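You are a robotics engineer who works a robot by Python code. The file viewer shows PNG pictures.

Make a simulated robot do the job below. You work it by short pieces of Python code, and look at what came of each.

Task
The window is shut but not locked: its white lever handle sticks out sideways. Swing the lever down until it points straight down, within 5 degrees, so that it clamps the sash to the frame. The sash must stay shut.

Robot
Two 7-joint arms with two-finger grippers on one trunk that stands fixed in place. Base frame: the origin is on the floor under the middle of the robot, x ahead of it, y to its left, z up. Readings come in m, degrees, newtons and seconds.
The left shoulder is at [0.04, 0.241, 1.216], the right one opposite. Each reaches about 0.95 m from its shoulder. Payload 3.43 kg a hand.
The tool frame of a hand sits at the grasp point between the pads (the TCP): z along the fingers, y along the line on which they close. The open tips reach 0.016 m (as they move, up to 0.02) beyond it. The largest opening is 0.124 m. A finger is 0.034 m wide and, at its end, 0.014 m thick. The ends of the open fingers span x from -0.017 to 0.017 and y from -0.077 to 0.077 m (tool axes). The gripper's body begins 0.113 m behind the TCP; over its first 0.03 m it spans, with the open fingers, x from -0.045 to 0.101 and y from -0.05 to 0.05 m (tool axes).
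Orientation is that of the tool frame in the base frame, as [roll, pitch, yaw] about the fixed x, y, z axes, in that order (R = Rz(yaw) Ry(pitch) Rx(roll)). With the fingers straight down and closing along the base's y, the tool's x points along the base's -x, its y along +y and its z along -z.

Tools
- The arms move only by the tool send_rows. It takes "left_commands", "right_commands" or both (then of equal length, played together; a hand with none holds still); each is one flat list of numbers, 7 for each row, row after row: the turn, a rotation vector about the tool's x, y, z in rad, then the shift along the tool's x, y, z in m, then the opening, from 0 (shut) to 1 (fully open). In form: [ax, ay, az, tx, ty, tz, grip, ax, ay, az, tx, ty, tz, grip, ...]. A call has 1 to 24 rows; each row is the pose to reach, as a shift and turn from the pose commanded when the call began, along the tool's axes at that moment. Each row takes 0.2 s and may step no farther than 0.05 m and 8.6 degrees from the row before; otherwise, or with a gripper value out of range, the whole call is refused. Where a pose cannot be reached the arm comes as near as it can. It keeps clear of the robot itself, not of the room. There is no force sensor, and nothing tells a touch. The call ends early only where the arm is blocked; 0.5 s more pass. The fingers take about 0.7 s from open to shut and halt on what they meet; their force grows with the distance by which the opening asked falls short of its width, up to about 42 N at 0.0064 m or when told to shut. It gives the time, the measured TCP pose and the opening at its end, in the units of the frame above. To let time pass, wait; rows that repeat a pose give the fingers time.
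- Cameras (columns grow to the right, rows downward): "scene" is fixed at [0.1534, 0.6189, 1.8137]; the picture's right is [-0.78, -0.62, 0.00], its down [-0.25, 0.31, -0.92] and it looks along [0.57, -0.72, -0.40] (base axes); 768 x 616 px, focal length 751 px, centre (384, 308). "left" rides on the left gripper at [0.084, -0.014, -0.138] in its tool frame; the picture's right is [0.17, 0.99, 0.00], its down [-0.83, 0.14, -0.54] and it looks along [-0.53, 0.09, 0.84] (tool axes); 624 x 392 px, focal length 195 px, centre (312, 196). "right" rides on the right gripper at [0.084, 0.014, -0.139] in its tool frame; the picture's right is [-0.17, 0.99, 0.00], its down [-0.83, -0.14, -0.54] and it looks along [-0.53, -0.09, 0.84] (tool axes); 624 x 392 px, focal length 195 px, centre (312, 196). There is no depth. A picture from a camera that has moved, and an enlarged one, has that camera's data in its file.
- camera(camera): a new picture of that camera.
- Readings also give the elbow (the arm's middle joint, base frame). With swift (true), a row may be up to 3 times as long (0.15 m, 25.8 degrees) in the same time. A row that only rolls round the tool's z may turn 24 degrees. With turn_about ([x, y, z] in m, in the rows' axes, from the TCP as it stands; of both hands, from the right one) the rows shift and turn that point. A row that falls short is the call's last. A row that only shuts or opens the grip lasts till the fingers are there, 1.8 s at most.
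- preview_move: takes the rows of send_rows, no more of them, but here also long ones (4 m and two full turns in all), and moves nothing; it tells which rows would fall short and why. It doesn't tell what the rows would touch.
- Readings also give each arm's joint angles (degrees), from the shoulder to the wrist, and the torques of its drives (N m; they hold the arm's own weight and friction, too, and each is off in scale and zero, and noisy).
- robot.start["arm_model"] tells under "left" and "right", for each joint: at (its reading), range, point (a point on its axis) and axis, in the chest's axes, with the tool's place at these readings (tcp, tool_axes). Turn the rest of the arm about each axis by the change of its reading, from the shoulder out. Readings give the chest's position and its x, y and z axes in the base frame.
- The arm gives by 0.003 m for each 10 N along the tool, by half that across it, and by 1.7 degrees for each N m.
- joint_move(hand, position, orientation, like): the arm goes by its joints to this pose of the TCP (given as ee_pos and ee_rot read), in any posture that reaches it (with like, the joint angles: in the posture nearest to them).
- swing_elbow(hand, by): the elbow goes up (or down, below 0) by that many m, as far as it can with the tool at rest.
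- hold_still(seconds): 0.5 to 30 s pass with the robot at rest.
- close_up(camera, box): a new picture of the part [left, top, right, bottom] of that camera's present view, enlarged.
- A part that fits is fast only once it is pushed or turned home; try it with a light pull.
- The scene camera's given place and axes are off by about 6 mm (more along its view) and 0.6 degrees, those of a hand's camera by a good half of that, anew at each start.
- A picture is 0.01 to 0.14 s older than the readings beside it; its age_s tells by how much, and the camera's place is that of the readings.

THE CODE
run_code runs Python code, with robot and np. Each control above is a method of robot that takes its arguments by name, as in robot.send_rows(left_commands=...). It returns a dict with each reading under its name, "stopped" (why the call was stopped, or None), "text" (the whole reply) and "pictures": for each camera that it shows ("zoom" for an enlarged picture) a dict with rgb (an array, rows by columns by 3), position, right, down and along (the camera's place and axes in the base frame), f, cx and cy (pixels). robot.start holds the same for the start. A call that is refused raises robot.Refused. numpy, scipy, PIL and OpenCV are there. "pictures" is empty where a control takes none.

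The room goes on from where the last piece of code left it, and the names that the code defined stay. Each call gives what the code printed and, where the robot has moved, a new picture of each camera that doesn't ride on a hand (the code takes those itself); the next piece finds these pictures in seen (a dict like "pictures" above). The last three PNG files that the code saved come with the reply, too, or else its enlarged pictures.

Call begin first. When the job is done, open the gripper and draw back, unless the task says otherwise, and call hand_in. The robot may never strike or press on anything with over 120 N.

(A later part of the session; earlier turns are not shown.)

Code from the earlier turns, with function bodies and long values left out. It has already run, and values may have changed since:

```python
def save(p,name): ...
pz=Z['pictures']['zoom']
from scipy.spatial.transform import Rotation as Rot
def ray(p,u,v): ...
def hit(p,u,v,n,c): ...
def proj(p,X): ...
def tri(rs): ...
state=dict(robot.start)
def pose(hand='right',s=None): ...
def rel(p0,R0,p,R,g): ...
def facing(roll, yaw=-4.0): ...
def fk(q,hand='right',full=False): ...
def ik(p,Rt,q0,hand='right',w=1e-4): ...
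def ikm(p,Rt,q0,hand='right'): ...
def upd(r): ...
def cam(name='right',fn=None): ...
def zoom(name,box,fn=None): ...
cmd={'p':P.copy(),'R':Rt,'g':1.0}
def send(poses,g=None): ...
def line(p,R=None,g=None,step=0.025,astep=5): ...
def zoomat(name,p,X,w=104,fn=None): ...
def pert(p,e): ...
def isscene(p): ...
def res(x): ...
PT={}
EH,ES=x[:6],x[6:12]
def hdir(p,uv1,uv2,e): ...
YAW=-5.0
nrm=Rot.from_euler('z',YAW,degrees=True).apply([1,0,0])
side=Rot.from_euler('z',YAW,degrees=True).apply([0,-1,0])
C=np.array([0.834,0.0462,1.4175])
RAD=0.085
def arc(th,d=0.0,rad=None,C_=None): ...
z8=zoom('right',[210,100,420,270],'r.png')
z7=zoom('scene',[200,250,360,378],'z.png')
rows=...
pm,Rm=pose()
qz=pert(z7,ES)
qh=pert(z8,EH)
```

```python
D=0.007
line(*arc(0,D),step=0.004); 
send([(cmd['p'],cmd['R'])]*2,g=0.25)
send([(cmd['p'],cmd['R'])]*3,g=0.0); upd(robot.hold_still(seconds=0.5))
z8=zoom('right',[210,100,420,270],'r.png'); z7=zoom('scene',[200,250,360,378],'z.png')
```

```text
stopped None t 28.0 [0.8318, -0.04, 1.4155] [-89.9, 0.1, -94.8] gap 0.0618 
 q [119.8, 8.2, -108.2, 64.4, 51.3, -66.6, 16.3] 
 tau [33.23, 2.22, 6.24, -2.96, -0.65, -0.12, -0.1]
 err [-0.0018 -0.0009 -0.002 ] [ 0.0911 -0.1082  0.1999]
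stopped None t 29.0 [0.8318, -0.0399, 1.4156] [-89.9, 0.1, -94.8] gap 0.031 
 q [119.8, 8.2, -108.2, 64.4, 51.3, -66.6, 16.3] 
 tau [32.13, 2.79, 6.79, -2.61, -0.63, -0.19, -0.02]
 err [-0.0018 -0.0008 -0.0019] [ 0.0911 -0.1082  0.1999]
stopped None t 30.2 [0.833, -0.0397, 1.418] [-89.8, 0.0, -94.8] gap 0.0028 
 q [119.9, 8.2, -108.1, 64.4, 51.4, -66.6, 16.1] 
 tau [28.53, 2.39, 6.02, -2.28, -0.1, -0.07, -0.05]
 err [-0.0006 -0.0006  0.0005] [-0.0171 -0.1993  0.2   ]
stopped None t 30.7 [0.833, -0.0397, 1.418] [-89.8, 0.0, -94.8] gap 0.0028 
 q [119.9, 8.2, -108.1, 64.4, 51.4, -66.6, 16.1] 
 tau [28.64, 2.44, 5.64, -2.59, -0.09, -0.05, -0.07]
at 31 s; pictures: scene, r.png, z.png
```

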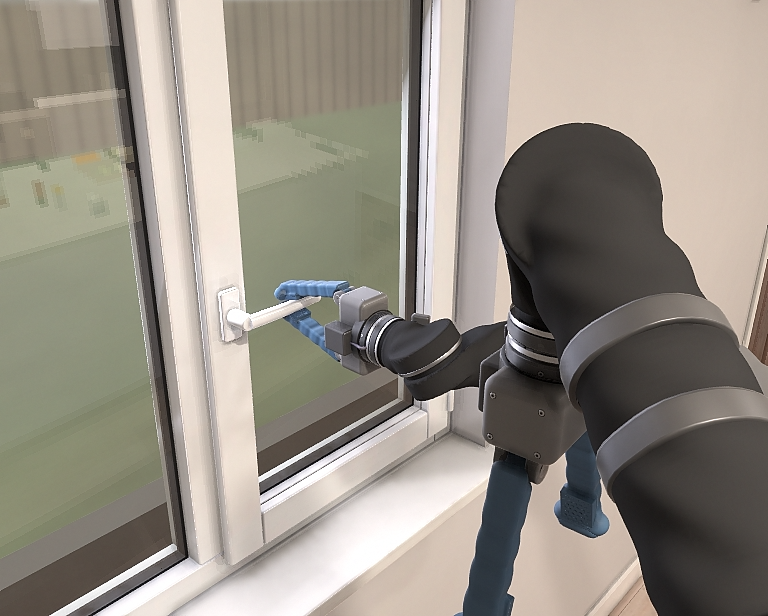

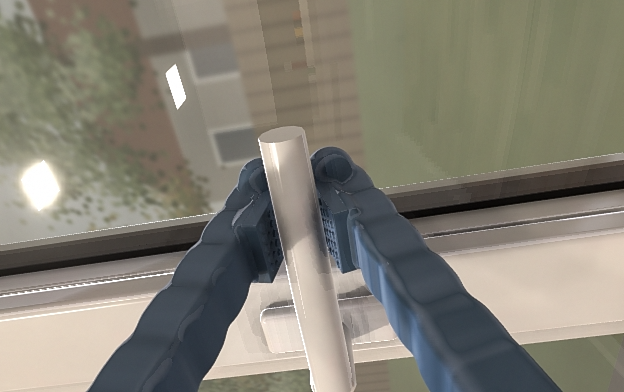

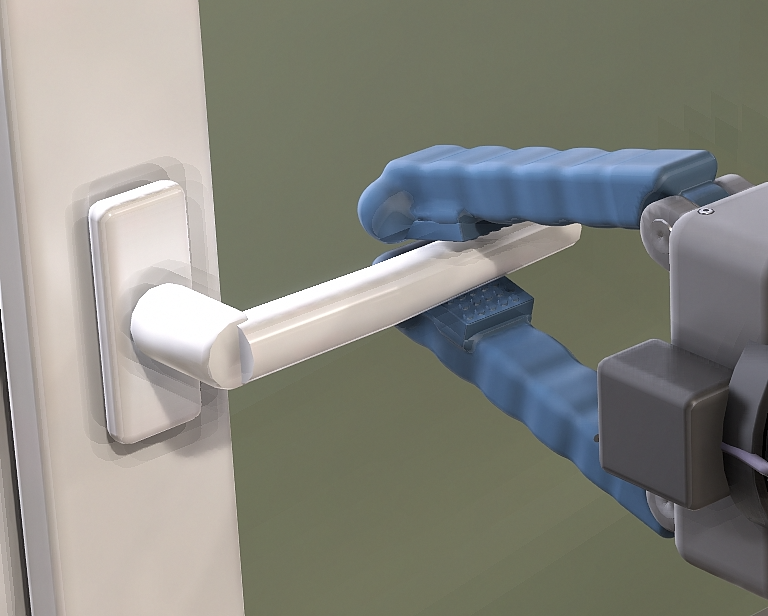

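```python
import cv2
BOX=[200,250,340,362]
def gray(p): return cv2.cvtColor(p['rgb'],cv2.COLOR_RGB2GRAY).astype(np.float32)
def sash_shift(p=None):
    p=p or zoom('scene',BOX)
    T=gray(pz)[150:290,70:260]; I=gray(p)[120:320,40:300]
    m=cv2.matchTemplate(I,T,cv2.TM_CCOEFF_NORMED); _,v,_,l=cv2.minMaxLoc(m)
    d=np.array([l[0]-30,l[1]-30]); k=proj(pz,PT['TL']-0.001*nrm)-proj(pz,PT['TL'])
    print(' plate shift px',d,'match',round(v,3),'=> mm toward room',round(float(d@k/(k@k)),2)); return p
sash_shift()
D=0.010
line(*arc(0,D),step=0.001); upd(robot.hold_still(seconds=0.5))
save(sash_shift(),'z.png')
```

```text
plate shift px [4 2] match 0.986 => mm toward room 1.61
stopped None t 31.9 [0.8334, -0.0386, 1.4178] [-89.8, 0.1, -94.9] gap 0.0028 
 q [119.7, 7.8, -108.0, 63.6, 51.4, -66.4, 15.8] 
 tau [32.35, 3.49, 6.88, -3.36, -0.94, 0.15, -0.04]
 err [-0.0032  0.0007  0.0003] [ 0.0824 -0.2079  0.0998]
stopped None t 32.4 [0.8334, -0.0386, 1.4178] [-89.8, 0.1, -94.9] gap 0.0028 
 q [119.7, 7.8, -108.0, 63.6, 51.4, -66.4, 15.8] 
 tau [32.08, 3.19, 6.86, -3.73, -0.95, 0.25, -0.08]
 plate shift px [0 0] match 0.999 => mm toward room 0.0
at 32 s; pictures: scene, z.png
```

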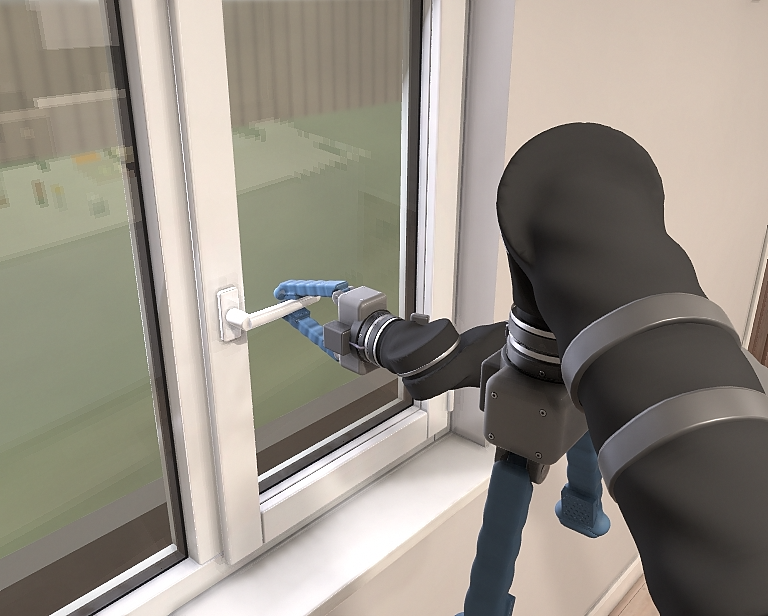

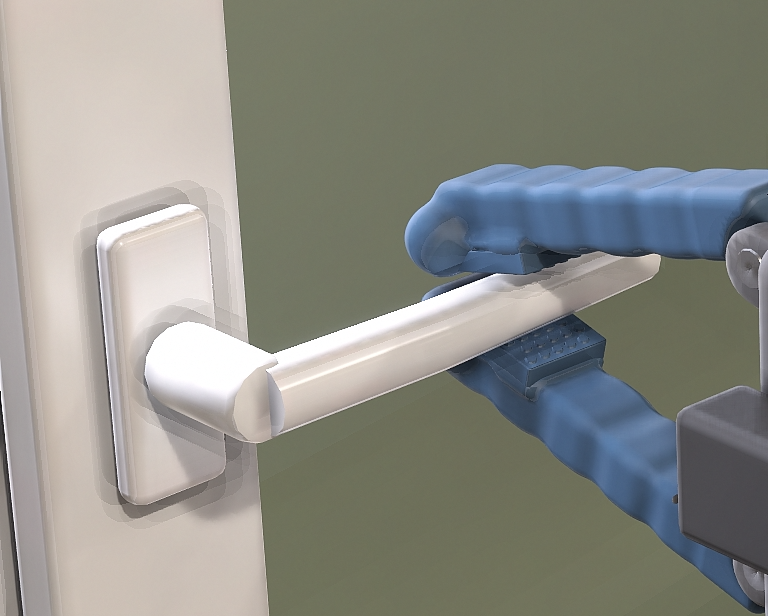

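```python
D=0.011
def swing(a,b,st=2.5):
    n=int(np.ceil(abs(b-a)/st)); r=send([arc(a+(b-a)*i/n,D) for i in range(1,n+1)])
    pm,Rm=pose(); v=pm-C
    print(' TCP angle',np.degrees(np.arctan2(-v[2],v@side)).round(1),'rad',np.hypot(v[2],v@side).round(4),'depth',(v@nrm).round(4),'err in tool',cmd['R'].inv().apply(pm-cmd['p']))
    return r
swing(0,15); sash_shift()
swing(15,30); save(sash_shift(),'z.png')
z8=zoom('right',[210,100,420,270],'r.png')
```

```text
stopped None t 34.1 [0.8339, -0.0383, 1.407] [-89.3, 11.8, -95.3] gap 0.0044 
 q [116.6, 8.3, -104.5, 64.4, 47.9, -69.1, 28.1] 
 tau [15.23, 1.65, 3.95, -0.76, 2.27, 1.44, 1.19]
 err [-0.0039 -0.0018  0.0115] [-3.2482 -0.391  -0.4622]
 TCP angle 7.1 rad 0.0848 depth 0.0073 err in tool [-0.001  -0.0116 -0.0037]
 plate shift px [0 0] match 0.998 => mm toward room 0.0
stopped None t 35.8 [0.8344, -0.0303, 1.3859] [-89.2, 27.2, -95.2] gap 0.0044 
 q [113.0, 8.5, -101.3, 65.6, 44.5, -71.8, 44.5] 
 tau [15.15, -1.29, 4.58, 0.16, 2.39, 1.7, 1.17]
 err [-0.0041 -0.0022  0.0109] [-2.8513 -0.4508 -0.5829]
 TCP angle 22.5 rad 0.0825 depth 0.0071 err in tool [-0.0032 -0.0107 -0.0039]
 plate shift px [0 0] match 0.995 => mm toward room 0.0
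at 36 s; pictures: scene, z.png, r.png
```

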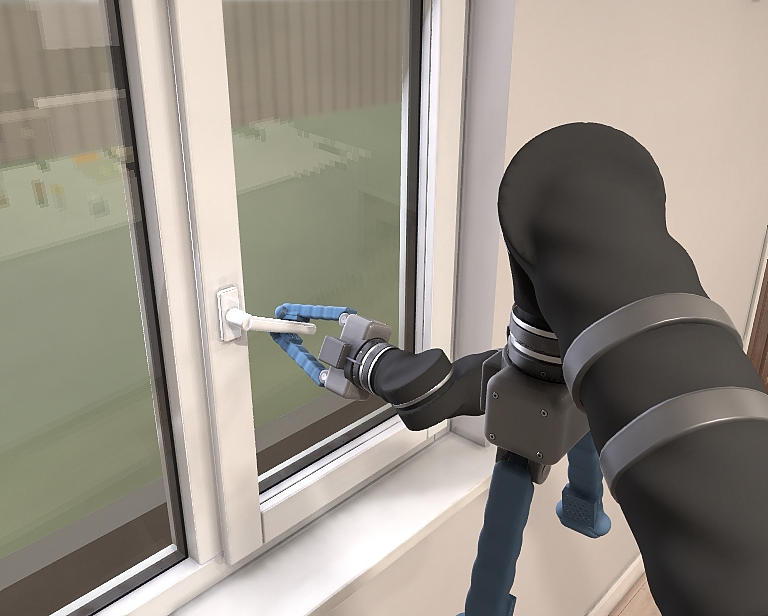

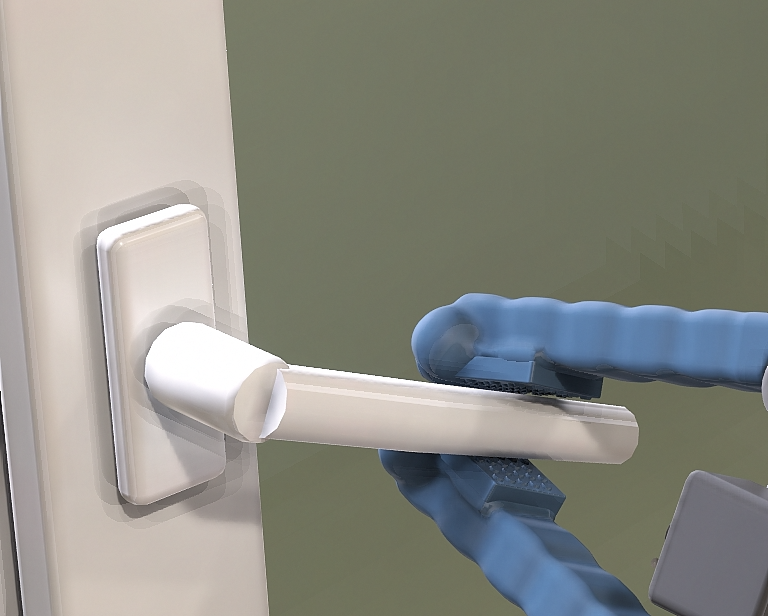

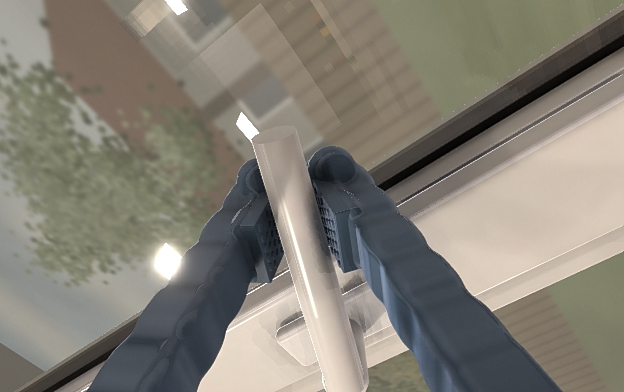

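```python
def jac(q):
    p,R_=fk(q); J=np.zeros((6,7))
    for i in range(7):
        dq=np.array(q,float); dq[i]+=0.01; p2,R2=fk(dq); J[:,i]=np.r_[p2-p,(R2*R_.inv()).as_rotvec()]/np.radians(0.01)
    return J
def wrench(base=np.array([31,2.7,7,-2.0,-0.7,-0.2,-0.05])):
    J=jac(state['right_joint angles']); t=np.array(state['right_joint torques'])-base
    W=np.array([1,1,1,1,5,5,10.]); w=np.linalg.lstsq(J.T*W[:,None],t*W,rcond=None)[0]
    print(' rough wrench on lever (base)',w.round(1),'chest',state['chest position'])
def lever_angle(p,uv,e=None):
    X=hit(pert(p,ES if e is None else e),*uv,nrm,nrm@C); v=X-C
    return np.degrees(np.arctan2(-v[2],v@side)).round(1),np.hypot(v[2],v@side).round(4)
wrench(); print(lever_angle(pz,(648,250)),lever_angle(pz,(625,434)))
swing(30,45); wrench(); sash_shift()
swing(45,60); wrench(); sash_shift()
z7=zoom('scene',[180,265,340,393],'z.png')
z8=zoom('right',[210,100,420,270],'r.png')
```

```text
rough wrench on lever (base) [ 11.6   8.8 -17.9   1.1  -1.7  -1.7] chest [-0.0024, -0.0, 1.2167]
(np.float64(-0.0), np.float64(0.1218)) (np.float64(23.1), np.float64(0.1211))
stopped None t 37.6 [0.8347, -0.0209, 1.3657] [-89.3, 42.0, -95.2] gap 0.0044 
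 q [108.8, 7.6, -96.7, 65.3, 40.9, -74.3, 58.4] 
 tau [17.29, -4.22, 5.44, 1.34, 2.12, 2.31, 1.21]
 err [-0.005  -0.0063  0.0083] [-3.0332 -0.2391 -0.6819]
 TCP angle 37.8 rad 0.0845 depth 0.0065 err in tool [-0.0011 -0.0106 -0.0045]
 rough wrench on lever (base) [  8.3  11.7 -16.2   1.1  -1.7  -1.5] chest [-0.0012, -0.0004, 1.216]
 plate shift px [0 0] match 0.992 => mm toward room 0.0
stopped None t 39.4 [0.8362, -0.0062, 1.3513] [-89.6, 57.2, -95.4] gap 0.0044 
 q [105.5, 5.6, -93.4, 63.7, 38.2, -75.6, 72.6] 
 tau [22.13, -5.82, 6.91, 1.46, 1.29, 2.54, 1.2]
 err [-0.0051 -0.0091  0.0074] [-2.8074  0.0462 -0.7414]
 TCP angle 51.8 rad 0.0842 depth 0.0068 err in tool [-0.0017 -0.0119 -0.0042]
 rough wrench on lever (base) [  8.1  14.4 -10.1   1.2  -1.2  -1.6] chest [-0.0013, -0.0007, 1.216]
 plate shift px [0 0] match 0.991 => mm toward room 0.0
at 39 s; pictures: scene, z.png, r.png
```

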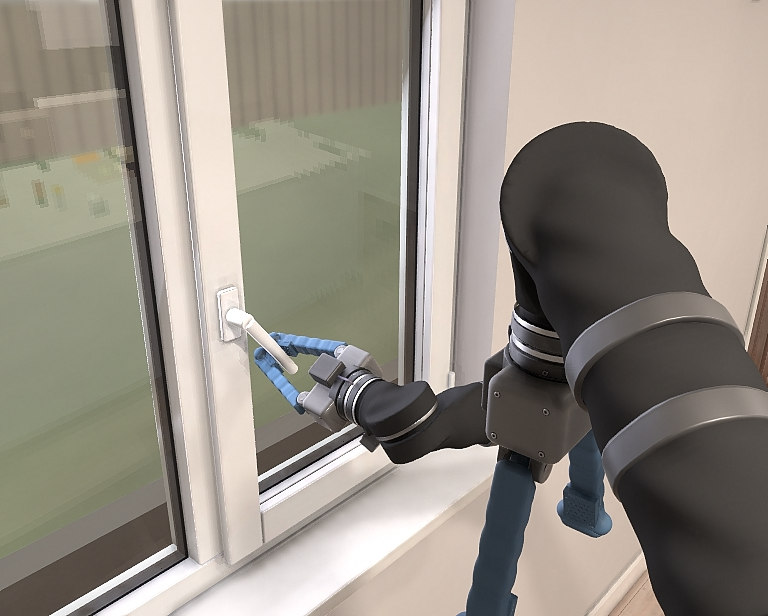

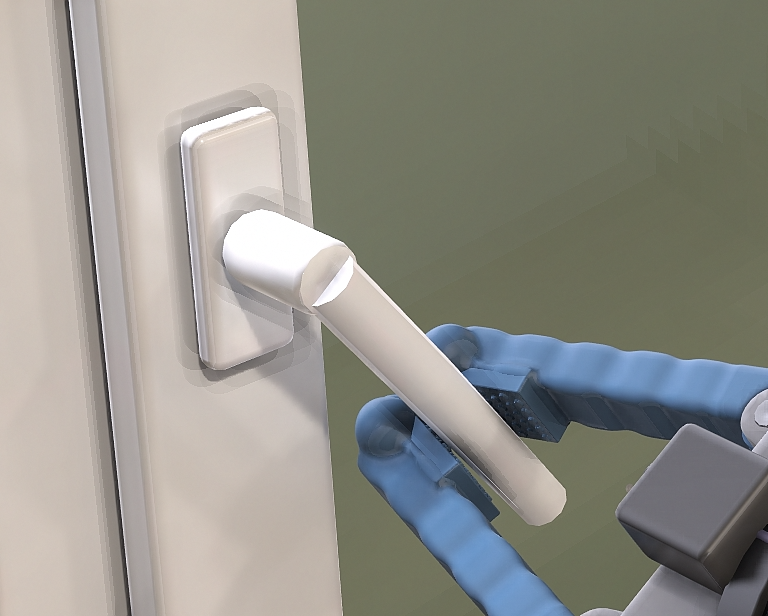

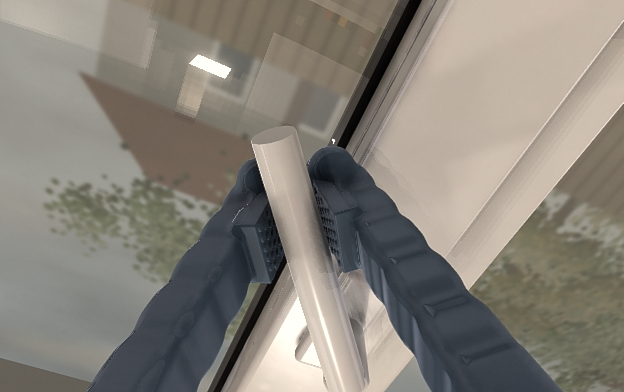

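```python
print(lever_angle(z7,(545,505)))
swing(60,75); wrench(); sash_shift()
swing(75,88); wrench(); sash_shift()
z7=zoom('scene',[160,275,330,411],'z.png')
z8=zoom('right',[210,100,420,270],'r.png')
```

```text
(np.float64(53.7), np.float64(0.1197))
stopped None t 41.4 [0.8382, 0.0125, 1.3399] [-89.0, 72.6, -94.9] gap 0.0044 
 q [102.4, 2.5, -90.0, 60.8, 34.9, -76.4, 86.9] 
 tau [27.35, -7.58, 7.43, 2.75, 0.82, 3.16, 0.91]
 err [-0.0048 -0.0108  0.0045] [-2.4151 -0.0709 -0.8604]
 TCP angle 66.8 rad 0.0844 depth 0.0071 err in tool [-0.0014 -0.012  -0.0039]
 rough wrench on lever (base) [ 5.6 15.2 -3.7  1.  -0.2 -0.6] chest [-0.0014, -0.0018, 1.2153]
 plate shift px [0 0] match 0.989 => mm toward room 0.0
stopped None t 43.0 [0.8394, 0.0324, 1.3346] [-88.8, 85.3, -94.6] gap 0.0039 
 q [99.8, -0.6, -85.8, 57.3, 31.7, -76.3, 97.0] 
 tau [29.73, -7.35, 7.14, 1.86, 0.36, 3.24, 0.97]
 err [-0.0053 -0.0099  0.002 ] [-2.6963  0.156  -0.7981]
 TCP angle 80.9 rad 0.084 depth 0.0066 err in tool [-0.0017 -0.0104 -0.0044]
 rough wrench on lever (base) [11.3 17.8 -0.3  1.  -0.1 -1.2] chest [-0.0015, -0.0018, 1.2153]
 plate shift px [0 0] match 0.988 => mm toward room 0.0
at 43 s; pictures: scene, z.png, r.png
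```

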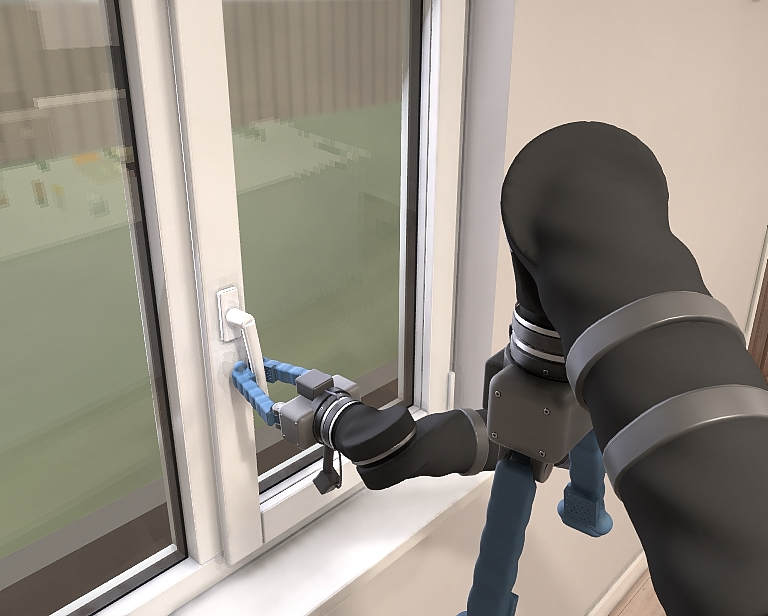

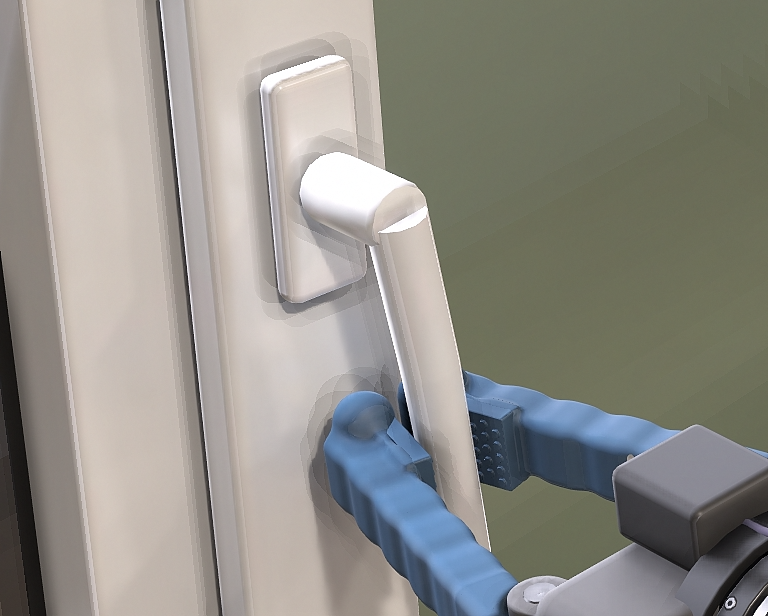

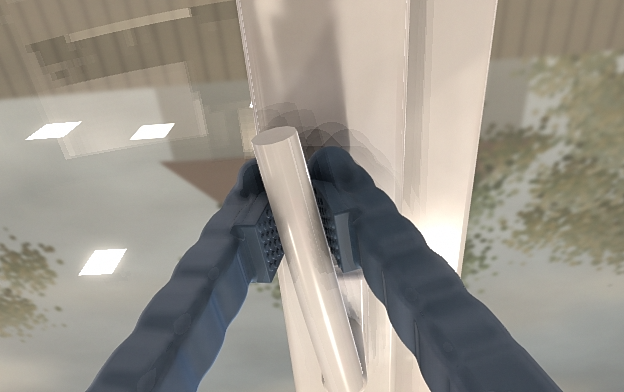

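```python
print(lever_angle(z8,(275,135),EH))
swing(88,96,2); wrench(); sash_shift()
z7=zoom('scene',[160,275,330,411],'z.png')
z8=zoom('right',[210,100,420,270],'r.png')
print(lever_angle(z8,(275,135),EH))
```

```text
(np.float64(81.6), np.float64(0.1207))
stopped None t 44.2 [0.841, 0.0444, 1.3339] [88.5, 86.7, 82.8] gap 0.0036 
 q [98.5, -2.9, -83.2, 54.5, 29.5, -76.0, 103.4] 
 tau [34.08, -7.94, 7.92, 2.53, -0.05, 3.32, 1.0]
 err [-0.0047 -0.0097  0.0009] [-2.6974  0.166  -0.7044]
 TCP angle 89.2 rad 0.0836 depth 0.0071 err in tool [-0.002  -0.0099 -0.0039]
 rough wrench on lever (base) [10.2 18.7  5.6  1.1  0.7 -1.2] chest [-0.0014, -0.0019, 1.2153]
 plate shift px [0 0] match 0.988 => mm toward room 0.0
(np.float64(89.2), np.float64(0.1216))
at 44 s; pictures: scene, z.png, r.png
```

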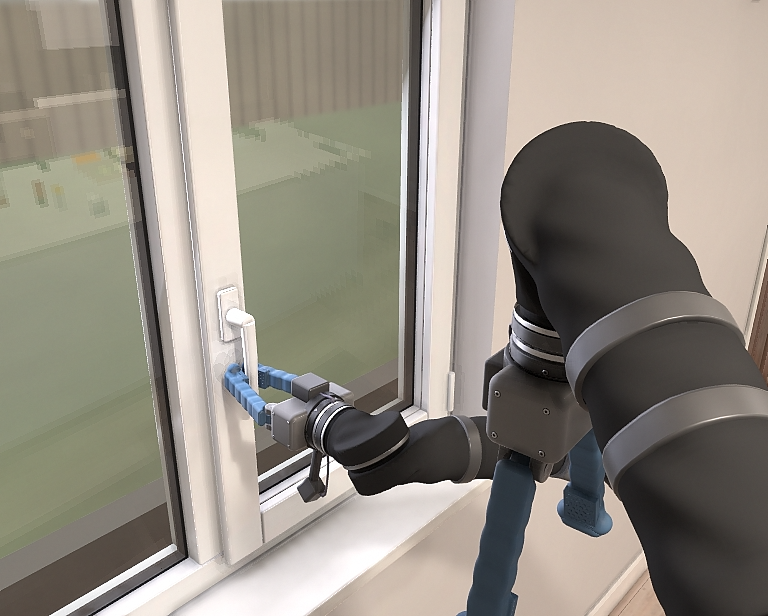

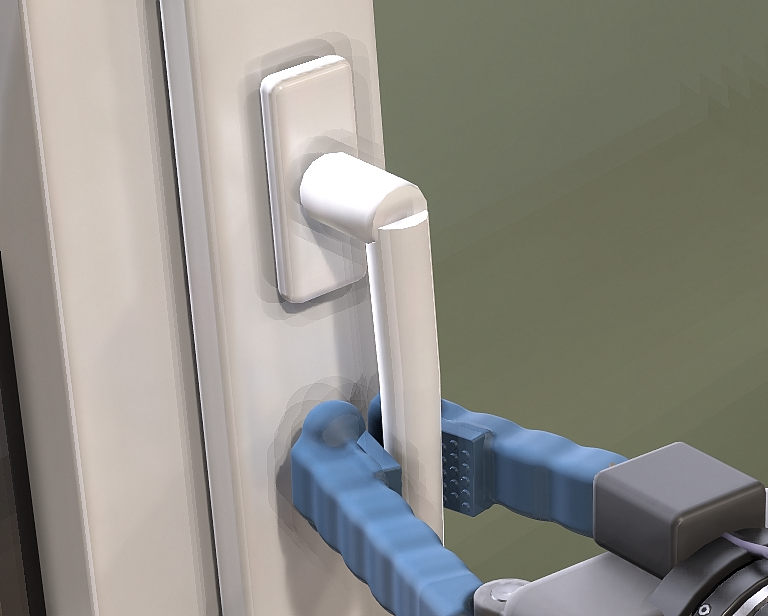

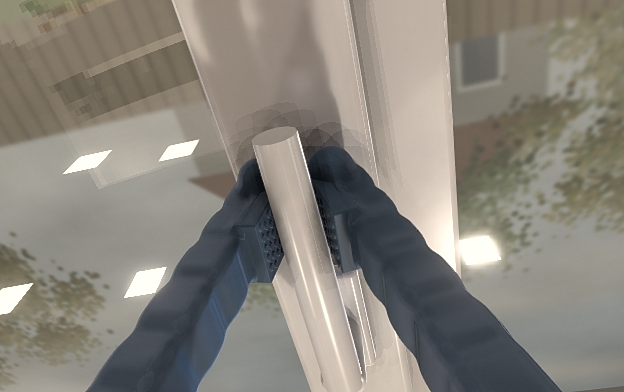

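```python
swing(96,96.8,1); wrench()
D=0.008
swing(96.8,90.5,2); wrench()
send([(cmd['p'],cmd['R'])]*4,g=0.5); upd(robot.hold_still(seconds=0.5))
assert state['right_finger_gap']>0.055
line(*arc(90,-0.04),step=0.01)
line(*arc(90,-0.11,rad=0.03),step=0.02,g=1.0); upd(robot.hold_still(seconds=1.0))
sash_shift()
z7=zoom('scene',[160,275,330,411],'z.png')
a9=cam('right'); z9=zoomat('right',a9,C+np.array([0,0,-0.055]),260,'r.png')
```

```text
stopped None t 44.9 [0.8411, 0.0444, 1.3339] [89.0, 86.4, 83.5] gap 0.0042 
 q [98.4, -2.8, -83.0, 54.7, 29.4, -75.7, 103.5] 
 tau [34.35, -8.04, 7.91, 3.6, -0.09, 3.76, 1.29]
 err [-0.0047 -0.0109  0.0008] [-3.1929  0.2304 -0.5036]
 TCP angle 89.2 rad 0.0836 depth 0.0072 err in tool [-0.0021 -0.0111 -0.0038]
 rough wrench on lever (base) [ 5.2 15.5  4.3  1.3  0.1  0.1] chest [-0.0015, -0.0021, 1.2153]
stopped None t 46.0 [0.8405, 0.0461, 1.3344] [82.5, 89.4, 77.1] gap 0.002 
 q [99.6, -2.1, -85.2, 55.6, 31.1, -75.7, 101.7] 
 tau [31.83, -1.05, 5.85, 0.79, -0.14, 0.56, 0.09]
 err [-0.0015 -0.0001  0.0019] [ 0.0874 -0.0866 -0.4003]
 TCP angle 90.3 rad 0.0831 depth 0.0065 err in tool [-0.0019 -0.0003 -0.0015]
 rough wrench on lever (base) [-6.5  2.  -0.6  0.2  0.2  0.4] chest [-0.0004, -0.0001, 1.2158]
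stopped None t 47.6 [0.8423, 0.0467, 1.3321] [92.5, 89.6, 87.9] gap 0.0617 
 q [99.5, -2.1, -85.3, 55.7, 30.9, -75.1, 101.5] 
 tau [33.95, 2.56, 6.85, 0.16, -0.65, -0.16, -0.02]
 err [ 0.0003  0.0005 -0.0004] [-0.0986  0.0258  0.4001]
stopped None t 48.1 [0.8424, 0.0466, 1.332] [93.7, 89.6, 88.9] gap 0.0617 
 q [99.5, -2.1, -85.3, 55.7, 30.9, -75.1, 101.5] 
 tau [34.71, 1.89, 6.79, 0.2, -0.61, -0.08, 0.0]
stopped None t 49.6 [0.7934, 0.048, 1.3318] [90.3, 89.5, 85.4] gap 0.0617 
 q [98.4, 2.3, -82.7, 70.3, 34.0, -88.0, 105.8] 
 tau [32.36, 2.28, 7.93, 0.51, -0.64, -0.22, 0.01]
 err [-0.0008 -0.0017 -0.0007] [ 0.4984 -0.0405  0.1   ]
stopped None t 51.3 [0.7249, 0.0547, 1.388] [44.2, 89.8, 39.4] gap 0.1235 
 q [100.7, 3.5, -75.7, 81.9, 42.3, -103.7, 106.5] 
 tau [30.77, 1.4, 8.22, -0.18, -0.79, -0.23, 0.03]
 err [ 0.0005 -0.0011  0.0005] [ 0.1267 -0.1548  0.2   ]
stopped None t 52.3 [0.7251, 0.0546, 1.3879] [38.2, 89.7, 33.4] gap 0.1235 
 q [100.6, 3.5, -75.7, 81.8, 42.3, -103.7, 106.5] 
 tau [30.53, 1.91, 8.37, 0.03, -0.74, -0.17, -0.01]
 plate shift px [0 0] match 0.988 => mm toward room 0.0
at 52 s; pictures: scene, z.png, r.png
```

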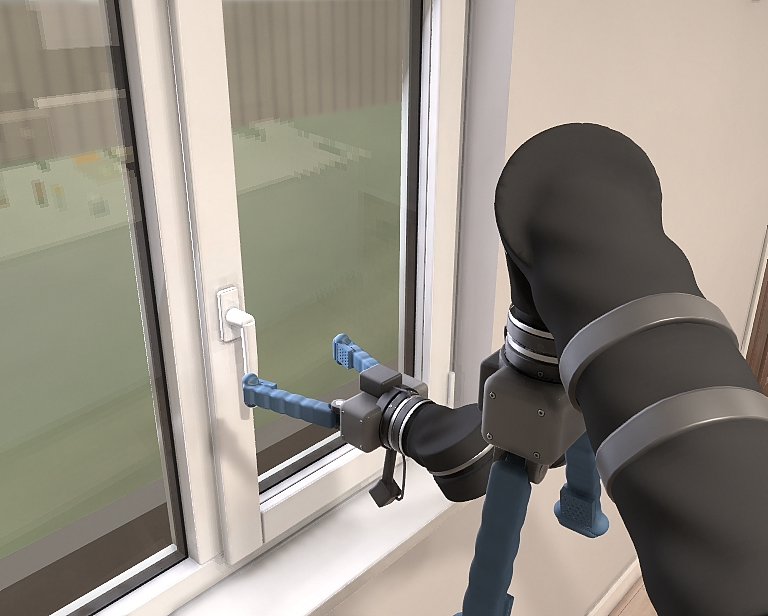

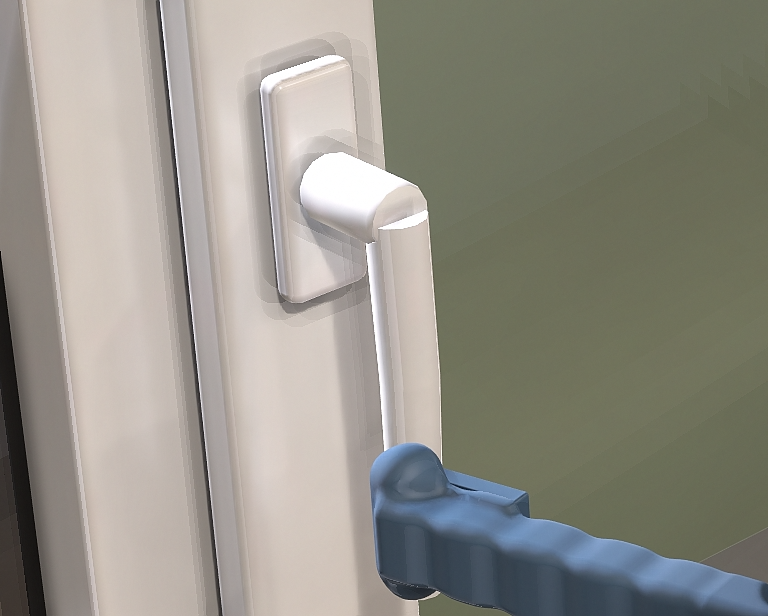

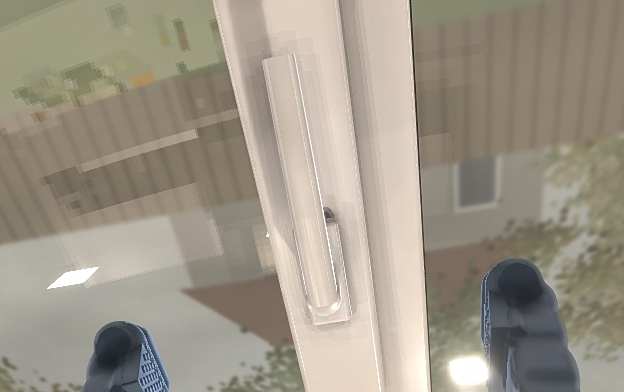

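```python
print('hand cam',lever_angle(z9,(279,57),EH))
line([0.60,-0.06,1.39]); upd(robot.hold_still(seconds=2.0))
sash_shift()
z10=zoom('scene',[160,275,330,411],'z.png')
q=pert(z10,ES)
for a in (85,90,95): print(a,proj(q,arc(a,0,0.1215)[0]))
print(lever_angle(z10,(418,586)))
```

```text
hand cam (np.float64(89.5), np.float64(0.1201))
stopped None t 54.4 [0.5998, -0.0608, 1.3887] [31.6, 89.8, 26.8] gap 0.1235 
 q [94.8, 20.9, -64.5, 118.3, 60.7, -133.4, 117.1] 
 tau [25.04, -0.02, 8.1, 0.14, -0.58, -0.32, -0.03]
 err [-0.0002 -0.0008 -0.0013] [ 0.0899 -0.1787  0.2   ]
stopped None t 56.4 [0.5993, -0.0606, 1.3884] [37.1, 89.8, 32.3] gap 0.1235 
 q [94.7, 20.8, -64.4, 118.4, 60.8, -133.7, 117.2] 
 tau [25.96, 0.99, 7.59, -0.66, -0.65, -0.3, -0.01]
 plate shift px [0 0] match 0.987 => mm toward room 0.0
85 [452.7987 573.6053]
90 [424.4254 588.3985]
95 [395.4174 600.6757]
(np.float64(91.0), np.float64(0.1198))
at 56 s; pictures: scene, z.png
```

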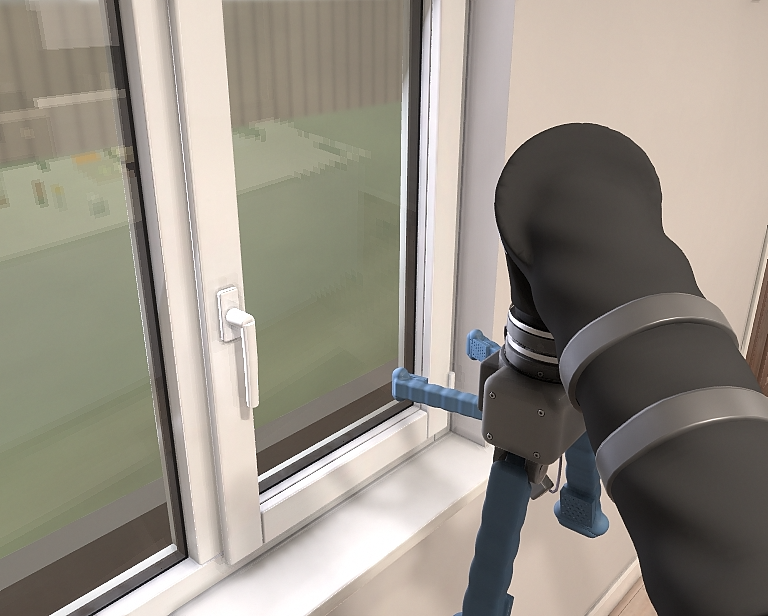

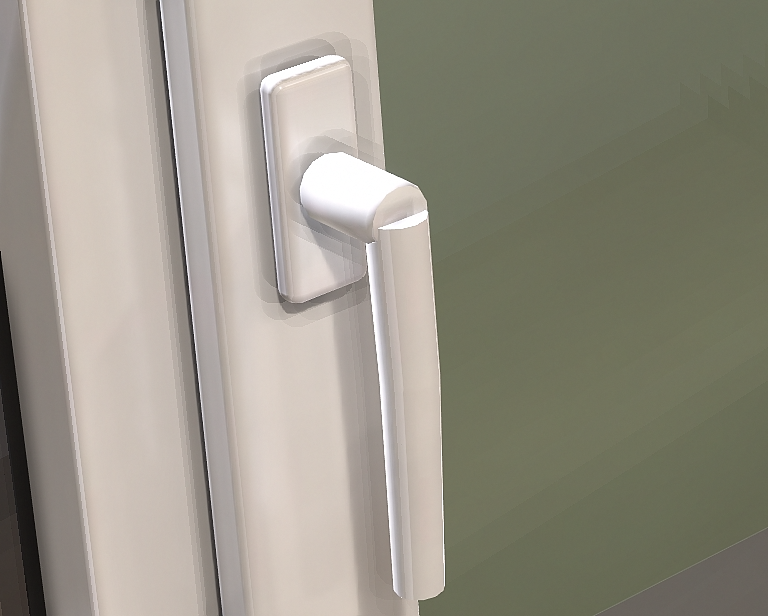

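Request:
hand_in()

```text
Handed in.
```

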